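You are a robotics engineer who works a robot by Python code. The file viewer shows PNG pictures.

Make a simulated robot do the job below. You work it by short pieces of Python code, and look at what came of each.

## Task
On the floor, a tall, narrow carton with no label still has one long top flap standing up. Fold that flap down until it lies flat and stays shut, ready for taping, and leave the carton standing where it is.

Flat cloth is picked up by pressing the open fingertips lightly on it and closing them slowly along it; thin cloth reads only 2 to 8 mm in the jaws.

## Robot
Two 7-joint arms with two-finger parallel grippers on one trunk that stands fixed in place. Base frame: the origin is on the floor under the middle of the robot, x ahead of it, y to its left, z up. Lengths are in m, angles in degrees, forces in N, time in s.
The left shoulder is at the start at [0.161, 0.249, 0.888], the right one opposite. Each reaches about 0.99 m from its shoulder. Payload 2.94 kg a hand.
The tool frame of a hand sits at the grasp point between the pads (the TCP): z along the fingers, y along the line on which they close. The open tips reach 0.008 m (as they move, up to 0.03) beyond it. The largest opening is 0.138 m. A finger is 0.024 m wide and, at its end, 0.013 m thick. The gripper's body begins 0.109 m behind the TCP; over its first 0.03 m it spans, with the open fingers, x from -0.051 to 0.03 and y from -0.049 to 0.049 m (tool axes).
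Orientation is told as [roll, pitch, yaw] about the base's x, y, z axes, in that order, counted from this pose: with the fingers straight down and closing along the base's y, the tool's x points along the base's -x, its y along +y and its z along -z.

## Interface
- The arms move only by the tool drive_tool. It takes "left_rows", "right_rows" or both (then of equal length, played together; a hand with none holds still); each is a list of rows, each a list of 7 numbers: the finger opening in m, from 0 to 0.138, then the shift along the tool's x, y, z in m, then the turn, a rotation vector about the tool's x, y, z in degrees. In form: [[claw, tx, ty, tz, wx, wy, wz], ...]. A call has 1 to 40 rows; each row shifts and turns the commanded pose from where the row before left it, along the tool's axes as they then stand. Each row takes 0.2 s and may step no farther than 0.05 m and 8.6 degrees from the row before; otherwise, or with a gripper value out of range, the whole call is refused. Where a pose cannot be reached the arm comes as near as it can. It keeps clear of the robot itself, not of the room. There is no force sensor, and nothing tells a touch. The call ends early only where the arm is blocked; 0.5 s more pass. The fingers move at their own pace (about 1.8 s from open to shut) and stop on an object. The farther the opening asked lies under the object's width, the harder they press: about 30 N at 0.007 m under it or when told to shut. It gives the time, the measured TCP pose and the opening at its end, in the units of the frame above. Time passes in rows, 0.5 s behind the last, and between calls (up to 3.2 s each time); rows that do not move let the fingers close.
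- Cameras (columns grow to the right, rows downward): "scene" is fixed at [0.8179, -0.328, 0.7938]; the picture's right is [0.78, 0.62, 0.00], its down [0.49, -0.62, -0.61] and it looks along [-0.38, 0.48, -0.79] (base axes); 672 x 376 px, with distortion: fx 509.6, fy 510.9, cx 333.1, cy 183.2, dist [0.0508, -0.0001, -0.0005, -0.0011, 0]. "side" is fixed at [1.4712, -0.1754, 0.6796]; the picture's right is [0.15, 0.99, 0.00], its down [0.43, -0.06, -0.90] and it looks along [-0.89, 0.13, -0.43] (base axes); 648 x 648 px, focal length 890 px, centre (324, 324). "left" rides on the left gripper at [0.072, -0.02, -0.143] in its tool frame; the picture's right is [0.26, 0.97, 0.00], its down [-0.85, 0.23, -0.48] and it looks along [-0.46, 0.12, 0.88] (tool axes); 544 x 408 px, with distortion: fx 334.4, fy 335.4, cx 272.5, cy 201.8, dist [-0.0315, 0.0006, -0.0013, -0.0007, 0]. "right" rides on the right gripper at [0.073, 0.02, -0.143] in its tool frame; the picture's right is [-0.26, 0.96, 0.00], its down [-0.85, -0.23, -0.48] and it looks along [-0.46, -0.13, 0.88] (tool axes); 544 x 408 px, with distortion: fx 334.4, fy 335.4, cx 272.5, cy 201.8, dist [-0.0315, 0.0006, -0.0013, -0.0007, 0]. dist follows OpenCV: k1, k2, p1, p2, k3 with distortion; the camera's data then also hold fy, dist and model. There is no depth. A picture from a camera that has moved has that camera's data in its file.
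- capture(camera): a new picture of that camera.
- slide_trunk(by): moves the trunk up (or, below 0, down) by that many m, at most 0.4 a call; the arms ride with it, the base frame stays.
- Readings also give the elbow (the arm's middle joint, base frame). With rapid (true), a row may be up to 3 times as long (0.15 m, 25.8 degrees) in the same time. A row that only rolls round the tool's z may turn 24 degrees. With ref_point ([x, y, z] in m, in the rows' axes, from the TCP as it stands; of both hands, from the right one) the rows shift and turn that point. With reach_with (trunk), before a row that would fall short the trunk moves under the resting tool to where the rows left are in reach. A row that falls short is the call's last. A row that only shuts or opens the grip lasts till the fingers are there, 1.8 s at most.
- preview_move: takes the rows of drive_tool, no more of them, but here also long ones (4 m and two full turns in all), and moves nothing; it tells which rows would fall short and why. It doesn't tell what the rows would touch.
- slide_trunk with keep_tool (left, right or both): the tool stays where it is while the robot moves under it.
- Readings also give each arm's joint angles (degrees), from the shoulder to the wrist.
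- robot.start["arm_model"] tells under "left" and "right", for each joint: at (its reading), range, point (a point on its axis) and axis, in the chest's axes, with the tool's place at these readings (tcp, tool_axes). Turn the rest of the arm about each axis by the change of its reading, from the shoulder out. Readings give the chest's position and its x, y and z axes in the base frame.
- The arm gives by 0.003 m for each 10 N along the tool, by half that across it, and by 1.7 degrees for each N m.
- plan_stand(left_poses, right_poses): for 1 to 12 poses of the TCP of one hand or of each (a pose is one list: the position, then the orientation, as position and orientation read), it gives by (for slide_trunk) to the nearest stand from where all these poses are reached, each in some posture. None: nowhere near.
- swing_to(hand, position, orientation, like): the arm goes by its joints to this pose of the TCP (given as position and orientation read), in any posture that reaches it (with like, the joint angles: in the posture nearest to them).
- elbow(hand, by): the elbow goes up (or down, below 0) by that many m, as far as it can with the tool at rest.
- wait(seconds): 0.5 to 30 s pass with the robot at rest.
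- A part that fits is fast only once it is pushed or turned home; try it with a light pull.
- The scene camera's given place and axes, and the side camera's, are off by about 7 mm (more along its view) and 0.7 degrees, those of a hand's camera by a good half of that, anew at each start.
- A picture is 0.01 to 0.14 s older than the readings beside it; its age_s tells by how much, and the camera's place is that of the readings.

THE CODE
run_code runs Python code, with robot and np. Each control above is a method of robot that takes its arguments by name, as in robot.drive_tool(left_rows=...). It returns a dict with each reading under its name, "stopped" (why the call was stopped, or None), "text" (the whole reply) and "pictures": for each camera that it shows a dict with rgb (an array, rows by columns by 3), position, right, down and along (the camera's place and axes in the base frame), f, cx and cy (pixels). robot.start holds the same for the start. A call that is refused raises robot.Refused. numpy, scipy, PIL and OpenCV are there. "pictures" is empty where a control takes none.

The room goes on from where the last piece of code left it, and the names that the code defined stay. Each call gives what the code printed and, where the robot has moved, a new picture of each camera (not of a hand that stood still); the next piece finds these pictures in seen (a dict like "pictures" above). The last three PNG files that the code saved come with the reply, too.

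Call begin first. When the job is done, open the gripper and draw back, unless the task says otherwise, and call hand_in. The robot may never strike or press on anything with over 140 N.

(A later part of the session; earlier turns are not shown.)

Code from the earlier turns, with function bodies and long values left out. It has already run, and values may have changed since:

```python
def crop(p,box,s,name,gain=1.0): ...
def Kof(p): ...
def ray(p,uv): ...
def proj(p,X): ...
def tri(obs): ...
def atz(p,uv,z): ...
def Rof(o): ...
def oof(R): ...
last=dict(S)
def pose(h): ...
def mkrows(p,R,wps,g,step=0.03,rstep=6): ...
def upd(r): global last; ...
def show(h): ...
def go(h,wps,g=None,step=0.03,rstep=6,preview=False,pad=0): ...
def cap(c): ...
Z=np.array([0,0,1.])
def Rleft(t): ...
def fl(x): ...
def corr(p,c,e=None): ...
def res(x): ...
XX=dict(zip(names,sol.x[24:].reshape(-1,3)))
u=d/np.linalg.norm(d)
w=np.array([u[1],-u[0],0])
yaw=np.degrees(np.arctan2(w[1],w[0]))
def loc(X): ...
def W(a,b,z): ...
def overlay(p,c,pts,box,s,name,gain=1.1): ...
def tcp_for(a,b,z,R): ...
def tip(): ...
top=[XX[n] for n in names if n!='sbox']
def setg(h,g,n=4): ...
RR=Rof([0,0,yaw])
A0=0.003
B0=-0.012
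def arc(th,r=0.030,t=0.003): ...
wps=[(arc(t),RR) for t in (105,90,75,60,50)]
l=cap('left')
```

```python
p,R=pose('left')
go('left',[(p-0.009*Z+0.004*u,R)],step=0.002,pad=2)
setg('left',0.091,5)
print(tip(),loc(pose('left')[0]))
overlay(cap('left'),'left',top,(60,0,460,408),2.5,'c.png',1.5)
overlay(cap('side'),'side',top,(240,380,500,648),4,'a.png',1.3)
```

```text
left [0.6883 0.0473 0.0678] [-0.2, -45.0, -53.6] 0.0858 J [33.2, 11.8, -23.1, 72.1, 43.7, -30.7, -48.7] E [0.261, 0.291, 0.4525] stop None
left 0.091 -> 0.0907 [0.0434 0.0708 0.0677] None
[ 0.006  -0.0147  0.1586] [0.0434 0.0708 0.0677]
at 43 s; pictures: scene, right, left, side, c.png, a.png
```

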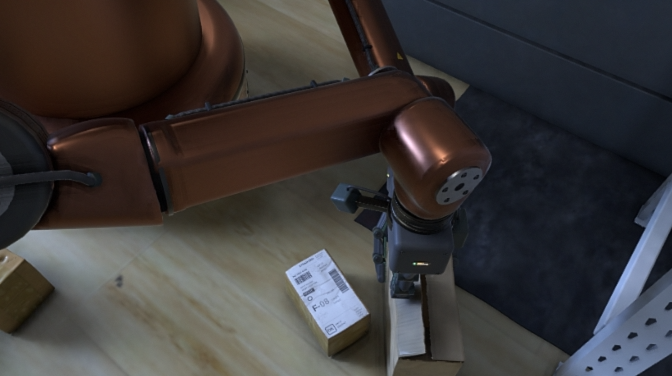

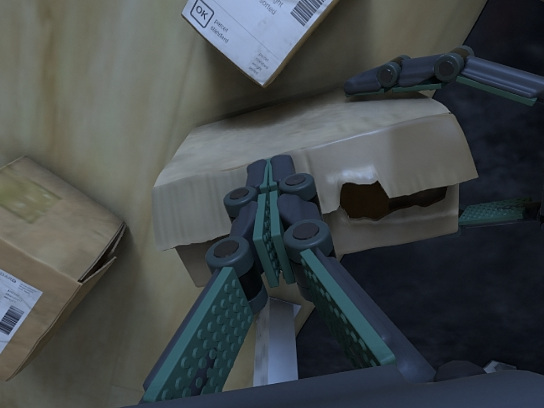

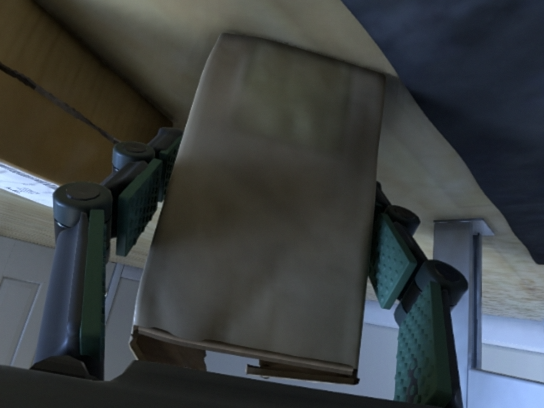

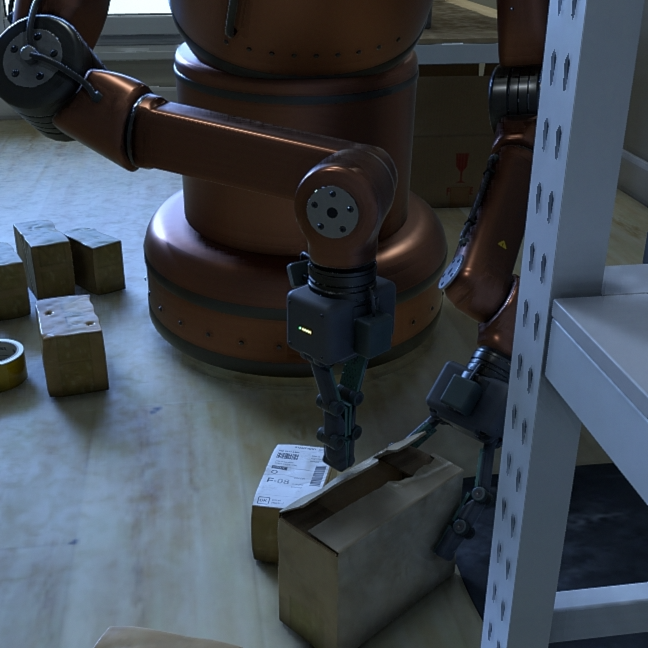

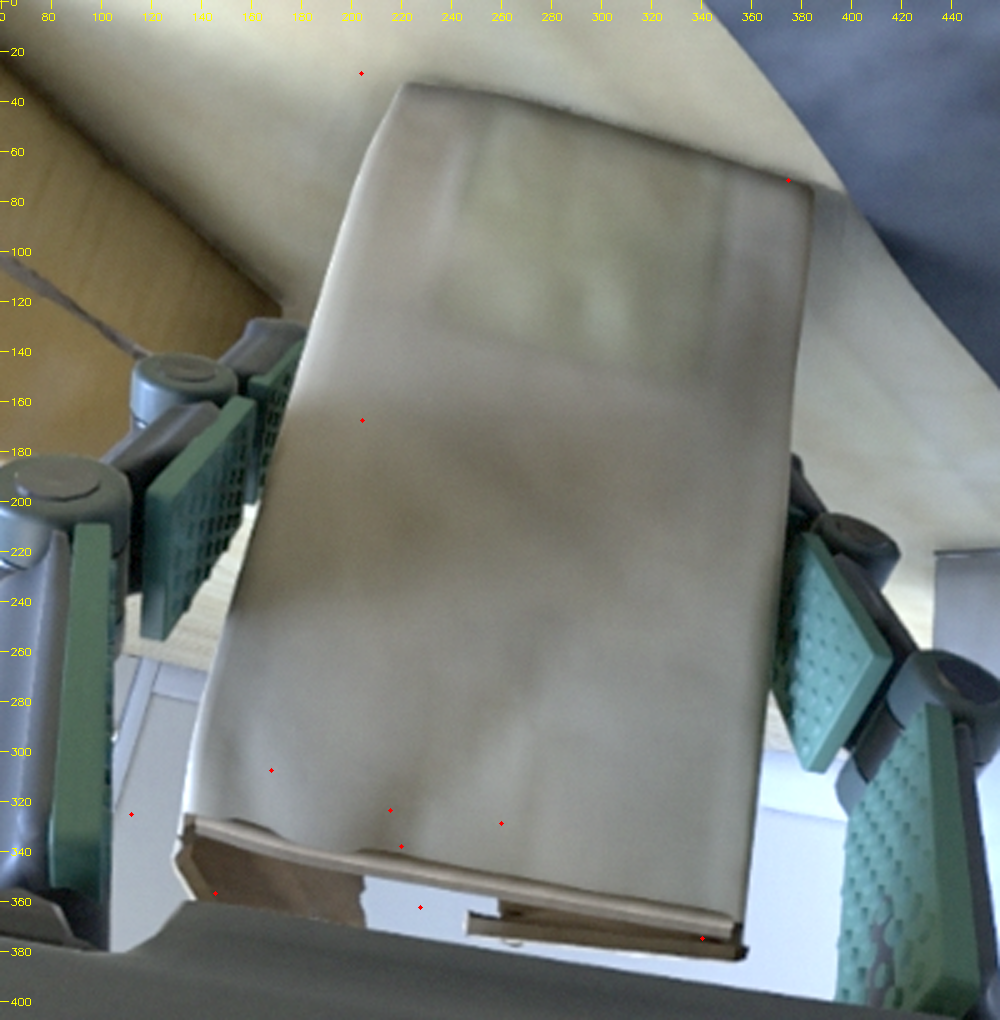

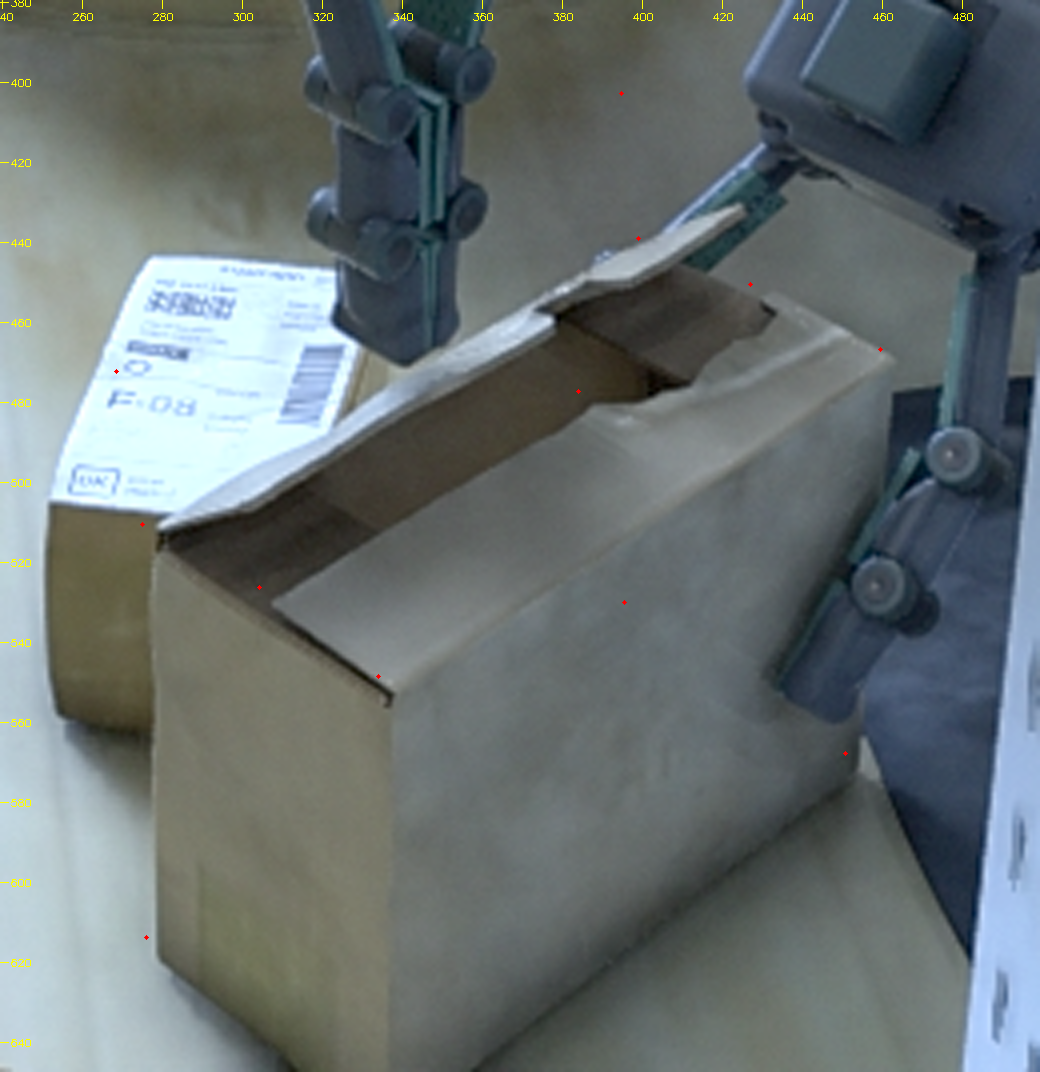

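```python
B0=-0.008
go('right',[(tcp_for(0.022,B0,0.160,RR),RR),(tcp_for(0.028,B0,0.147,RR),RR)],step=0.002,pad=3)
print(tip(),loc(pose('left')[0]),last['chest position'])
crop(cap('left'),(100,280,400,408),3.5,'c.png',1.5)
crop(cap('side'),(240,380,500,648),4,'a.png',1.3)
```

```text
right [ 0.7221 -0.0225  0.1754] [0.1, -0.5, 36.2] 0.0001 J [65.3, 21.9, -58.7, 78.9, 36.6, -80.0, 28.0] E [0.4531, -0.2904, 0.5412] stop None
[ 0.0302 -0.0065  0.1484] [0.0435 0.0704 0.0679] [0.2415, -0.0002, 0.8279]
at 48 s; pictures: scene, right, side, c.png, a.png
```

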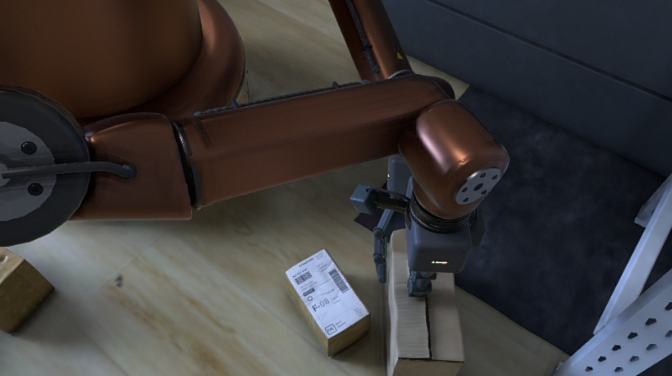

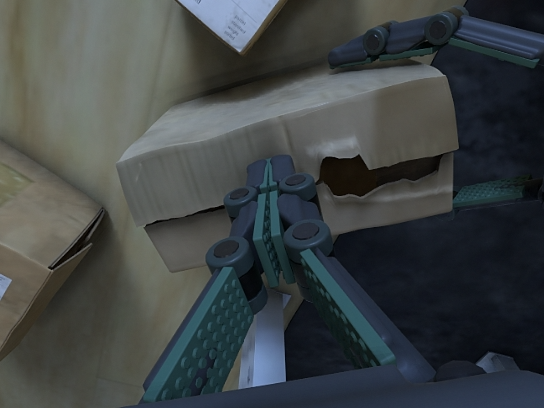

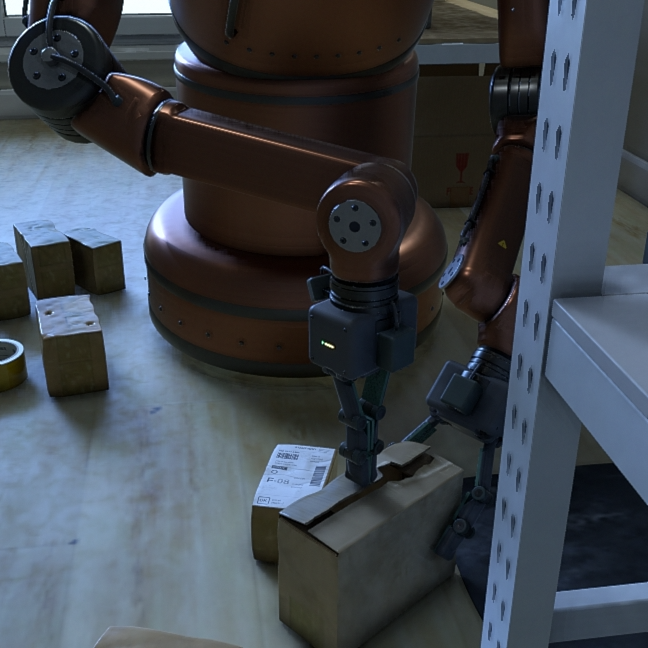

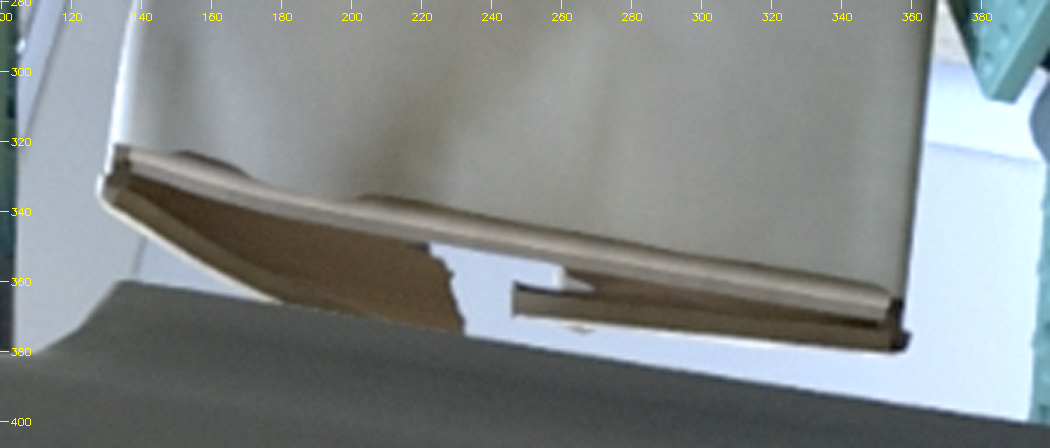

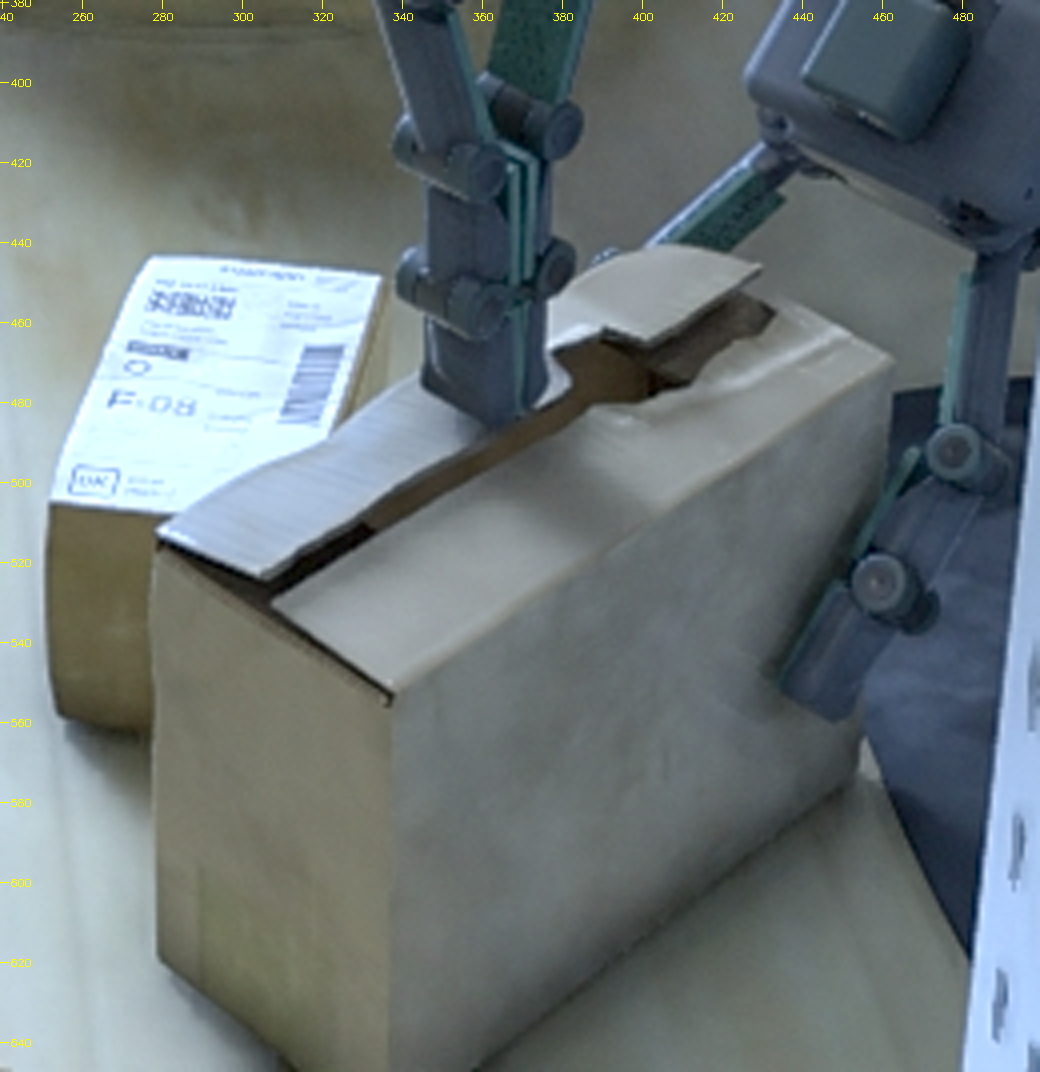

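```python
def rel(h,d,step=0.002,pad=2):
    p,R=pose(h); go(h,[(p+d[0]*w+d[1]*u+d[2]*Z,R)],step=step,pad=pad)
    print('tip',tip(),'left',loc(pose('left')[0]),last['chest position'])
def look():
    crop(cap('left'),(100,280,400,408),3.5,'c.png',1.5)
    crop(cap('side'),(240,380,500,648),4,'a.png',1.3)
rel('right',(0,0,-0.010),step=0.0015,pad=3); look()
```

```text
right [ 0.724  -0.0206  0.1665] [0.0, -0.4, 36.2] 0.0001 J [65.5, 20.7, -59.0, 75.7, 36.7, -78.4, 27.1] E [0.4525, -0.2858, 0.5408] stop None
tip [ 0.0328 -0.0061  0.1395] left [0.0441 0.0695 0.07  ] [0.2341, 0.0014, 0.8286]
at 51 s; pictures: scene, right, side, c.png, a.png
```

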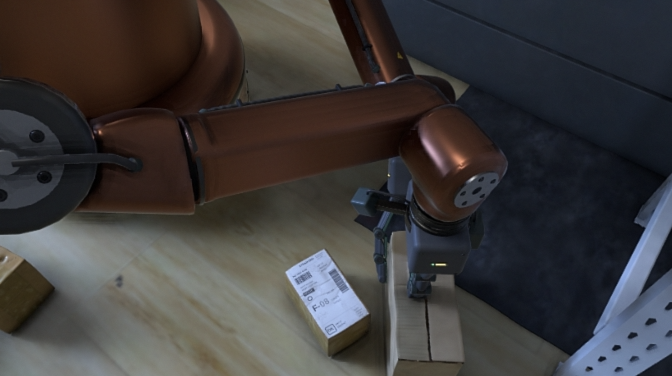

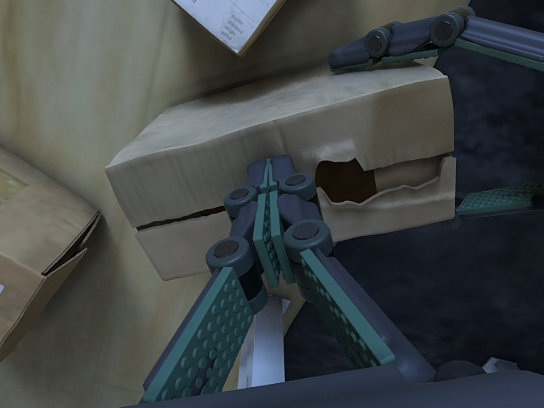

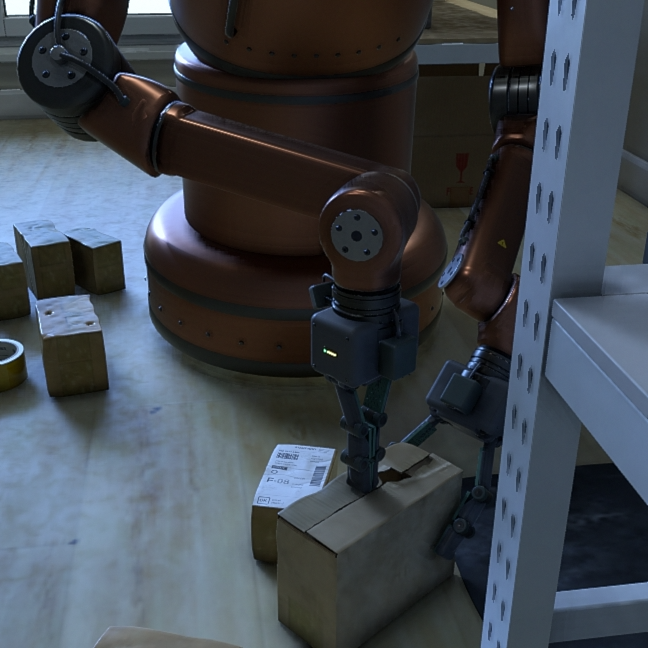

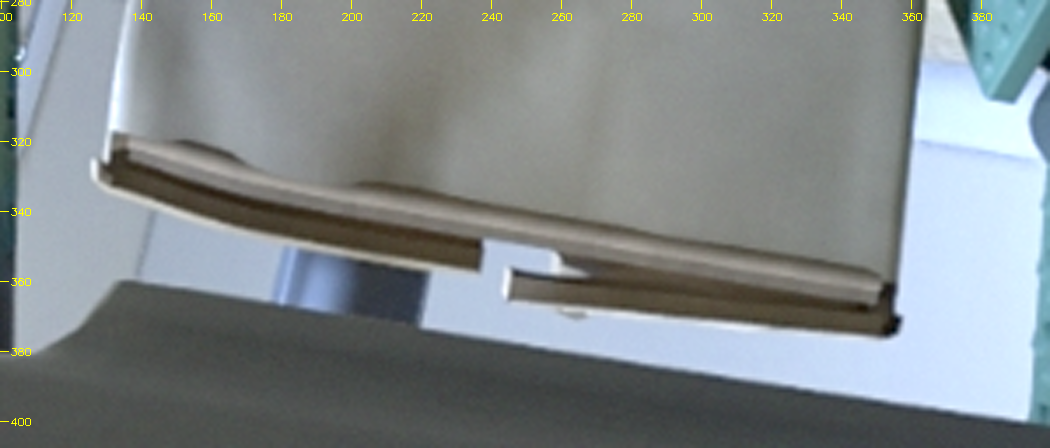

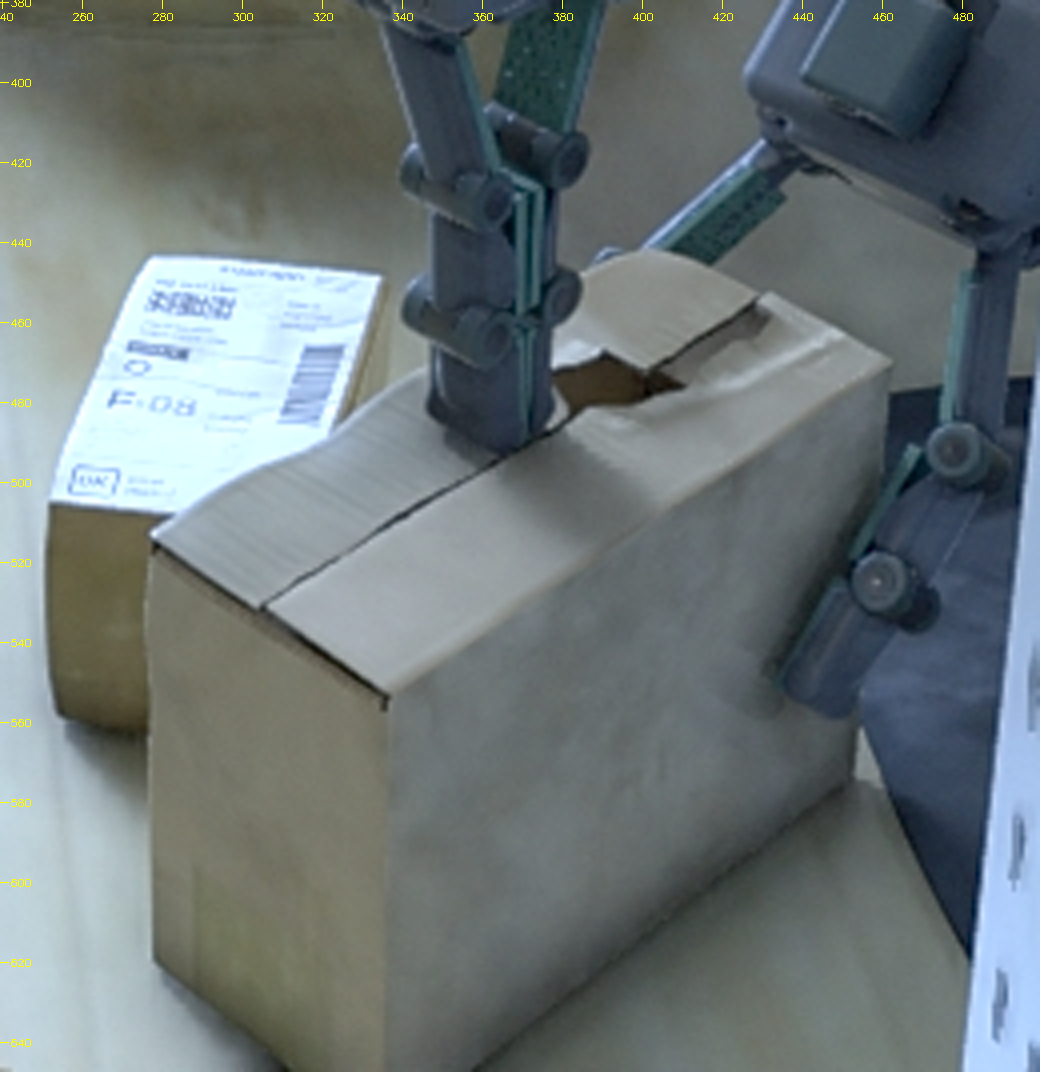

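```python
upd(robot.wait(seconds=2))
print(tip())
rel('right',(0,0,0.035),step=0.004,pad=2)
upd(robot.wait(seconds=2)); look()
```

```text
[ 0.0304 -0.0045  0.1399]
right [ 0.7247 -0.0249  0.1979] [0.1, 0.0, 36.0] 0.0001 J [65.9, 23.4, -58.0, 83.1, 37.8, -83.7, 29.4] E [0.459, -0.2994, 0.5472] stop None
tip [ 0.0306 -0.0099  0.1709] left [0.0433 0.0729 0.067 ] [0.2404, 0.0, 0.8287]
at 60 s; pictures: scene, right, side, c.png, a.png
```

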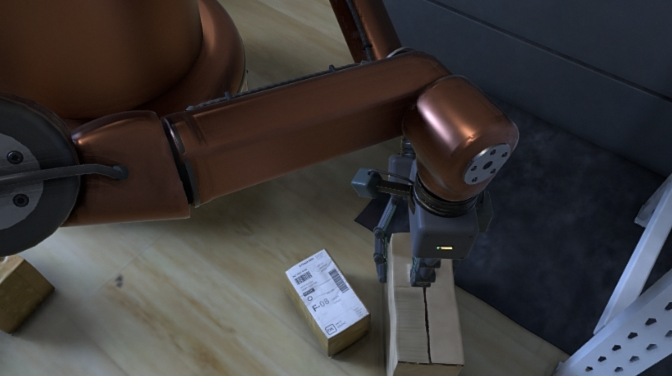

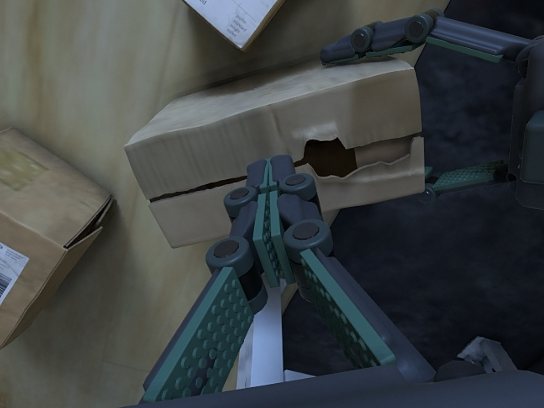

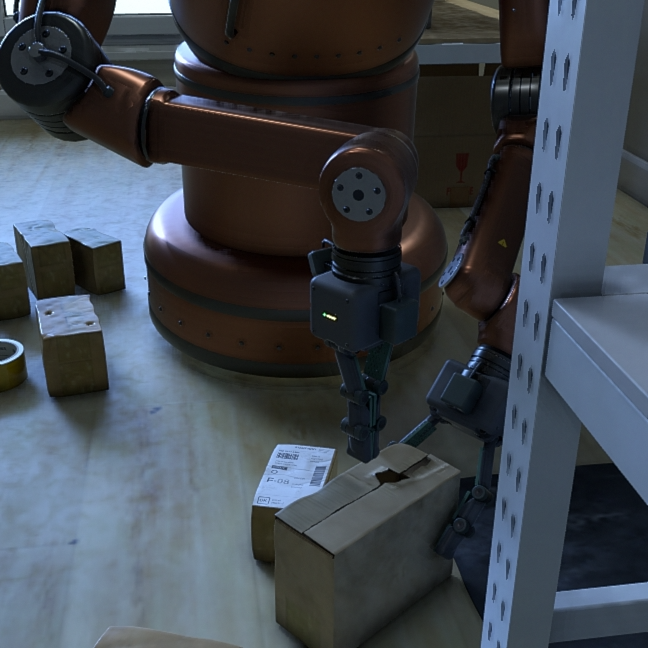

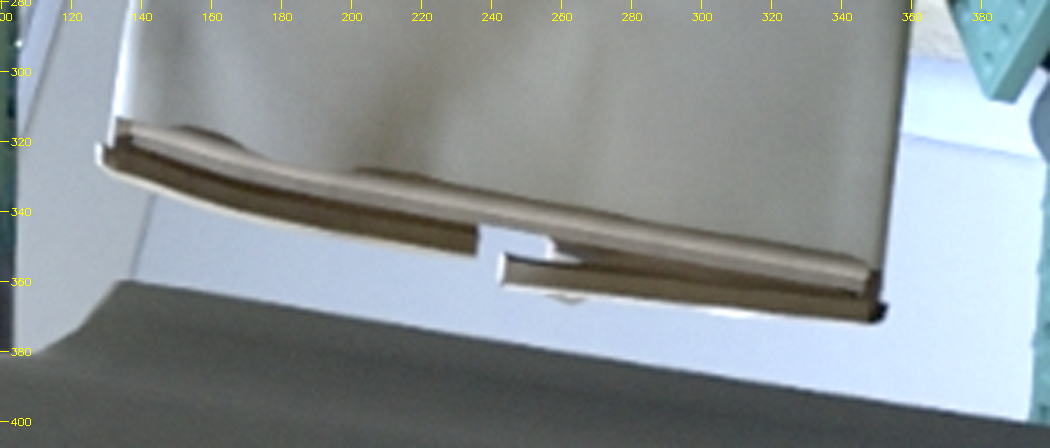

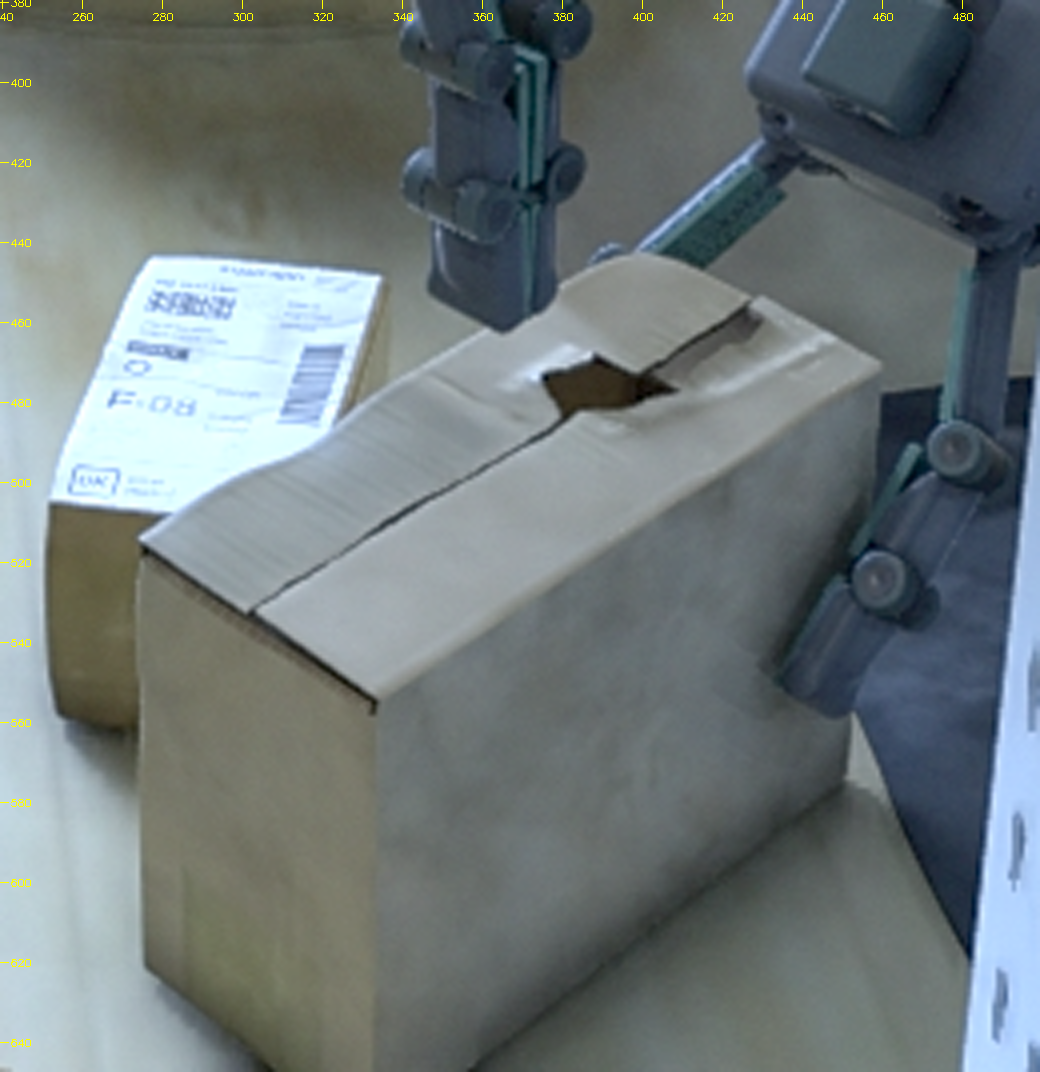

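```python
setg('left',0.115,5)
p,R=pose('left')
go('left',[(p-0.10*R[:,2],R)],step=0.008,pad=1)
p,R=pose('right')
go('right',[(p+0.06*Z,R),(W(-0.05,-0.06,0.31),R)],step=0.015,pad=1)
p,R=pose('left')
go('left',[(W(0.042,0.17,0.19),R)],g=0.138,step=0.015,pad=2)
setg('right',0.138,10)
upd(robot.wait(seconds=15))
print(last['text'])
```

```text
left 0.115 -> 0.1139 [0.0435 0.072  0.0683] None
left [0.6463 0.1059 0.1403] [-0.2, -44.8, -53.7] 0.1139 J [23.0, 19.3, -21.3, 92.6, 40.7, -39.8, -41.1] E [0.1996, 0.35, 0.4586] stop None
right [ 0.6899 -0.1117  0.3094] [-0.1, -0.3, 36.3] 0.0001 J [62.2, 36.2, -49.8, 102.1, 45.9, -94.5, 28.1] E [0.4436, -0.3838, 0.5656] stop None
left [0.6305 0.1263 0.1894] [-0.3, -44.4, -53.5] 0.1379 J [21.2, 21.8, -19.1, 99.1, 41.6, -46.3, -37.9] E [0.19, 0.3643, 0.4636] stop None
right 0.138 -> 0.1382 [-0.0497 -0.0572  0.3125] None
clock: 93.2
left_position: [0.6307, 0.1262, 0.1884]
left_orientation: [-0.3, -44.6, -53.6]
left_grip_width: 0.1379
left_joint angles: [20.4, 21.8, -19.0, 100.5, 40.9, -46.3, -37.7]
left_elbow: [0.1833, 0.3689, 0.4646]
right_position: [0.6877, -0.1104, 0.3121]
right_orientation: [0.0, -0.3, 36.0]
right_grip_width: 0.1382
right_joint angles: [62.2, 36.2, -49.6, 101.8, 46.3, -94.6, 28.1]
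right_elbow: [0.446, -0.3838, 0.5643]
trunk travel left (down, up): [-0.002, 0.732]
chest position: [0.1835, -0.0005, 0.8309]
chest axes: [[0.8741, 0.0, -0.4857], [0.0, 1.0, -0.0001], [0.4857, 0.0001, 0.8741]]
at 93 s; pictures: scene, right, left, side
```

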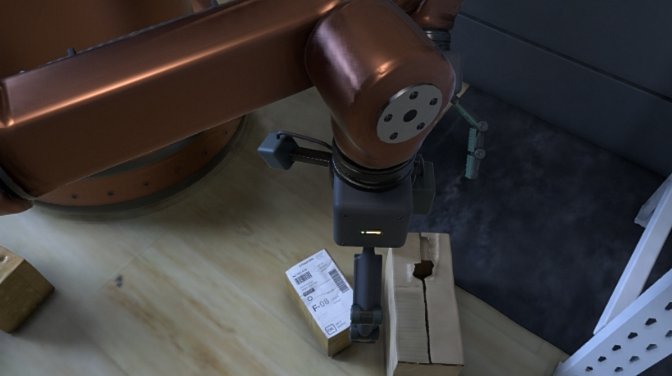

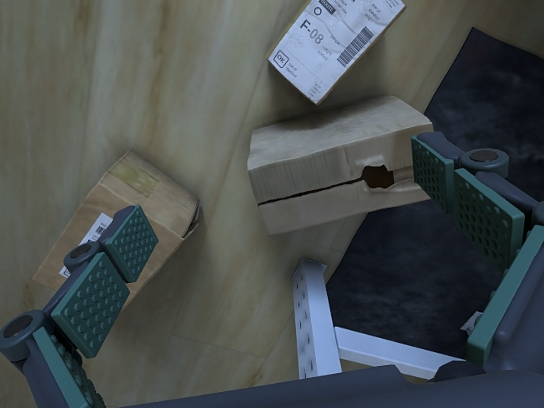

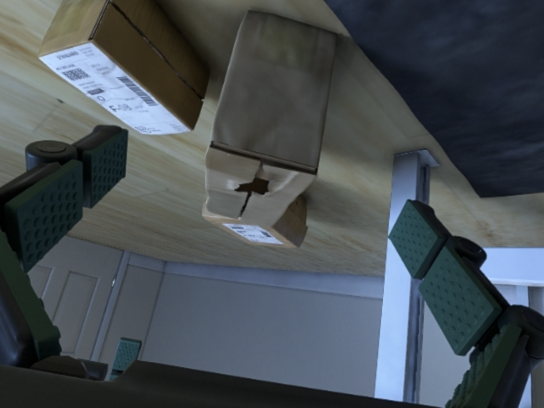

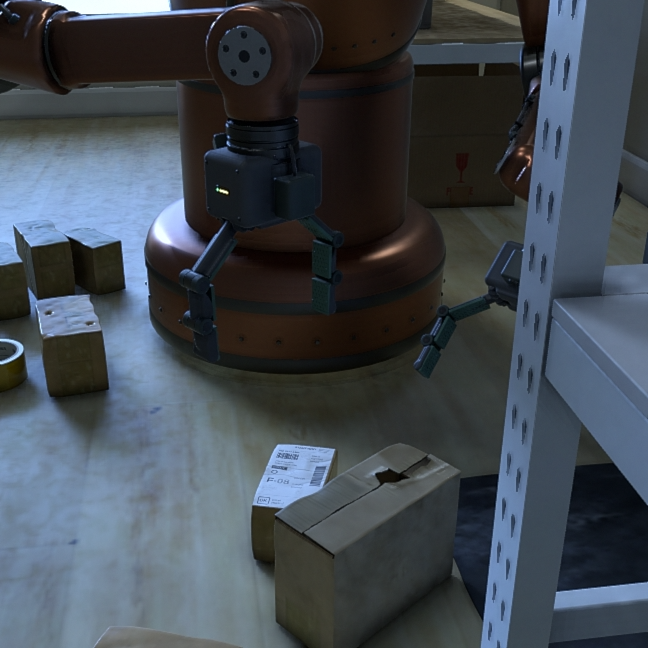

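```python
Lf=seen['left']; Rf=seen['right']
p,R=pose('left')
go('left',[(W(0.03,0.21,0.26),R)],step=0.015,pad=2)
sf=cap('side'); cf=cap('scene')
overlay(sf,'side',top,(240,400,480,648),4,'a.png',1.3)
overlay(Lf,'left',top,(180,110,340,240),6,'b.png',1.3)
overlay(cf,'scene',top,(340,196,500,376),5,'c.png',1.2)
a=corr(sf,'side')
for n,uv in (('hinge_near',(274.5,515)),('opp_near',(333.5,554)),('opp_far',(459.5,471))):
    print(n,loc(atz(a,uv,XX[n][2]))-loc(XX[n]))
```

```text
left [0.5931 0.1515 0.2624] [-0.2, -44.6, -53.6] 0.1379 J [14.0, 26.8, -16.4, 115.6, 40.7, -53.4, -31.6] E [0.1449, 0.4041, 0.4829] stop None
hinge_near [ 0.0047 -0.0052  0.    ]
opp_near [ 0.005 -0.006  0.   ]
opp_far [ 0.0046 -0.0063  0.    ]
at 96 s; pictures: scene, left, side, a.png, b.png, c.png
```

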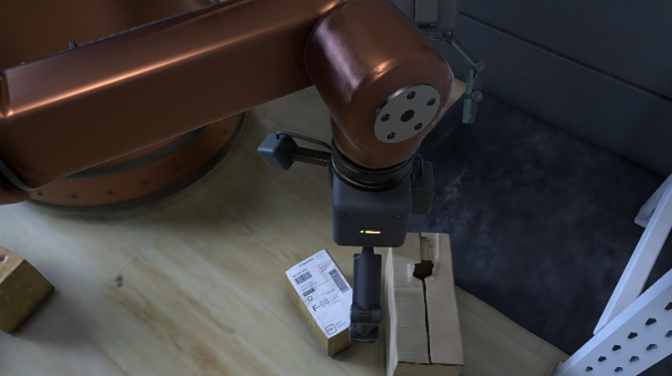

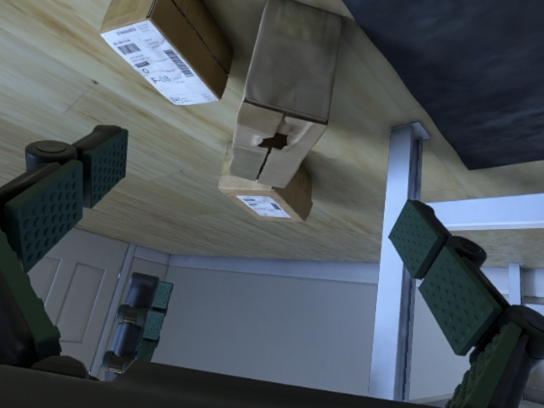

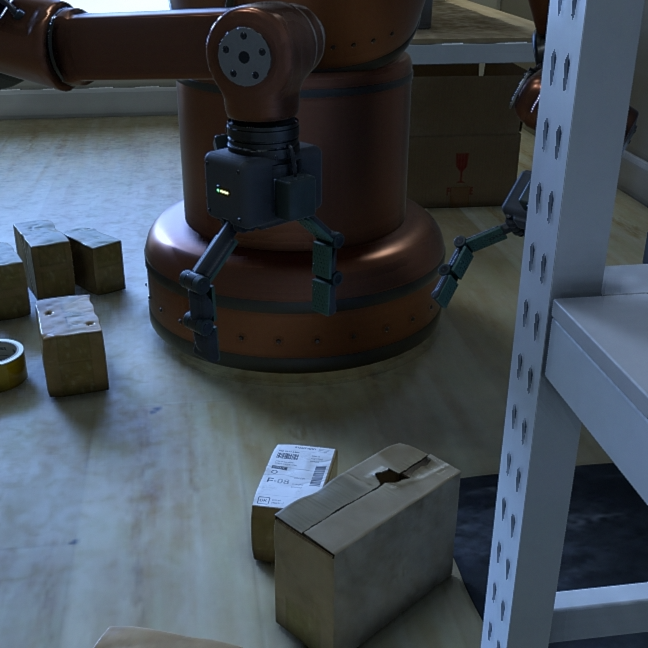

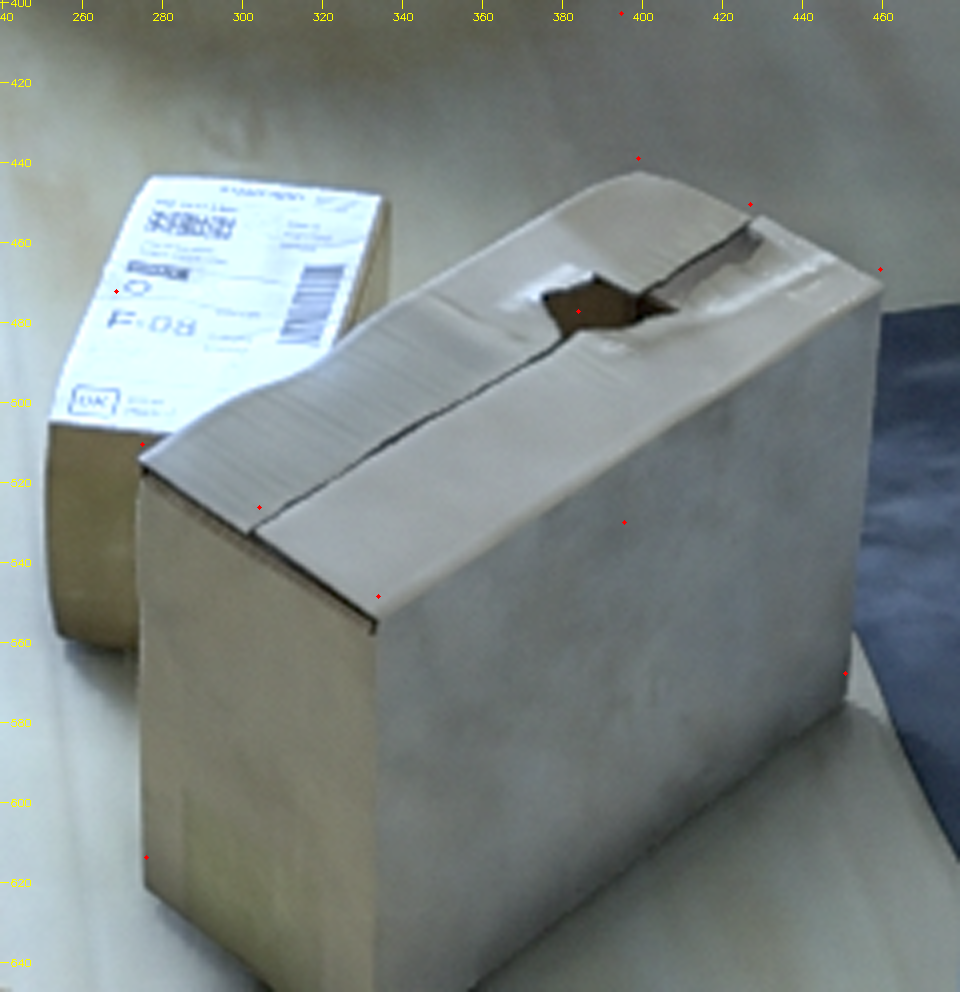

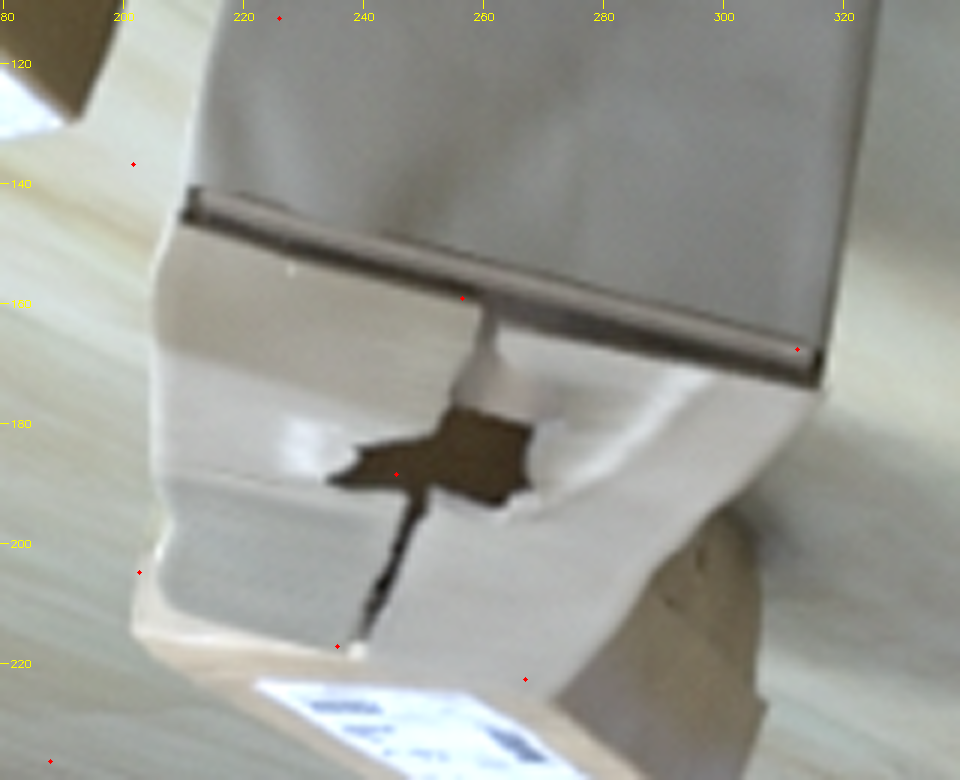

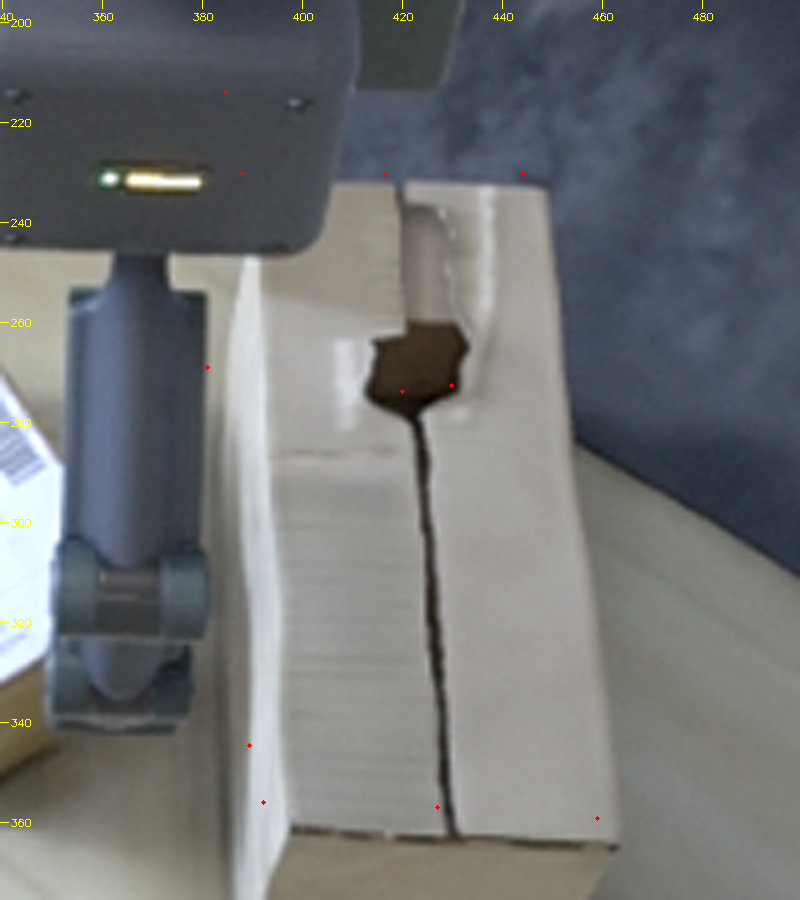

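Request:
hand_in()

```text
Handed in.
```

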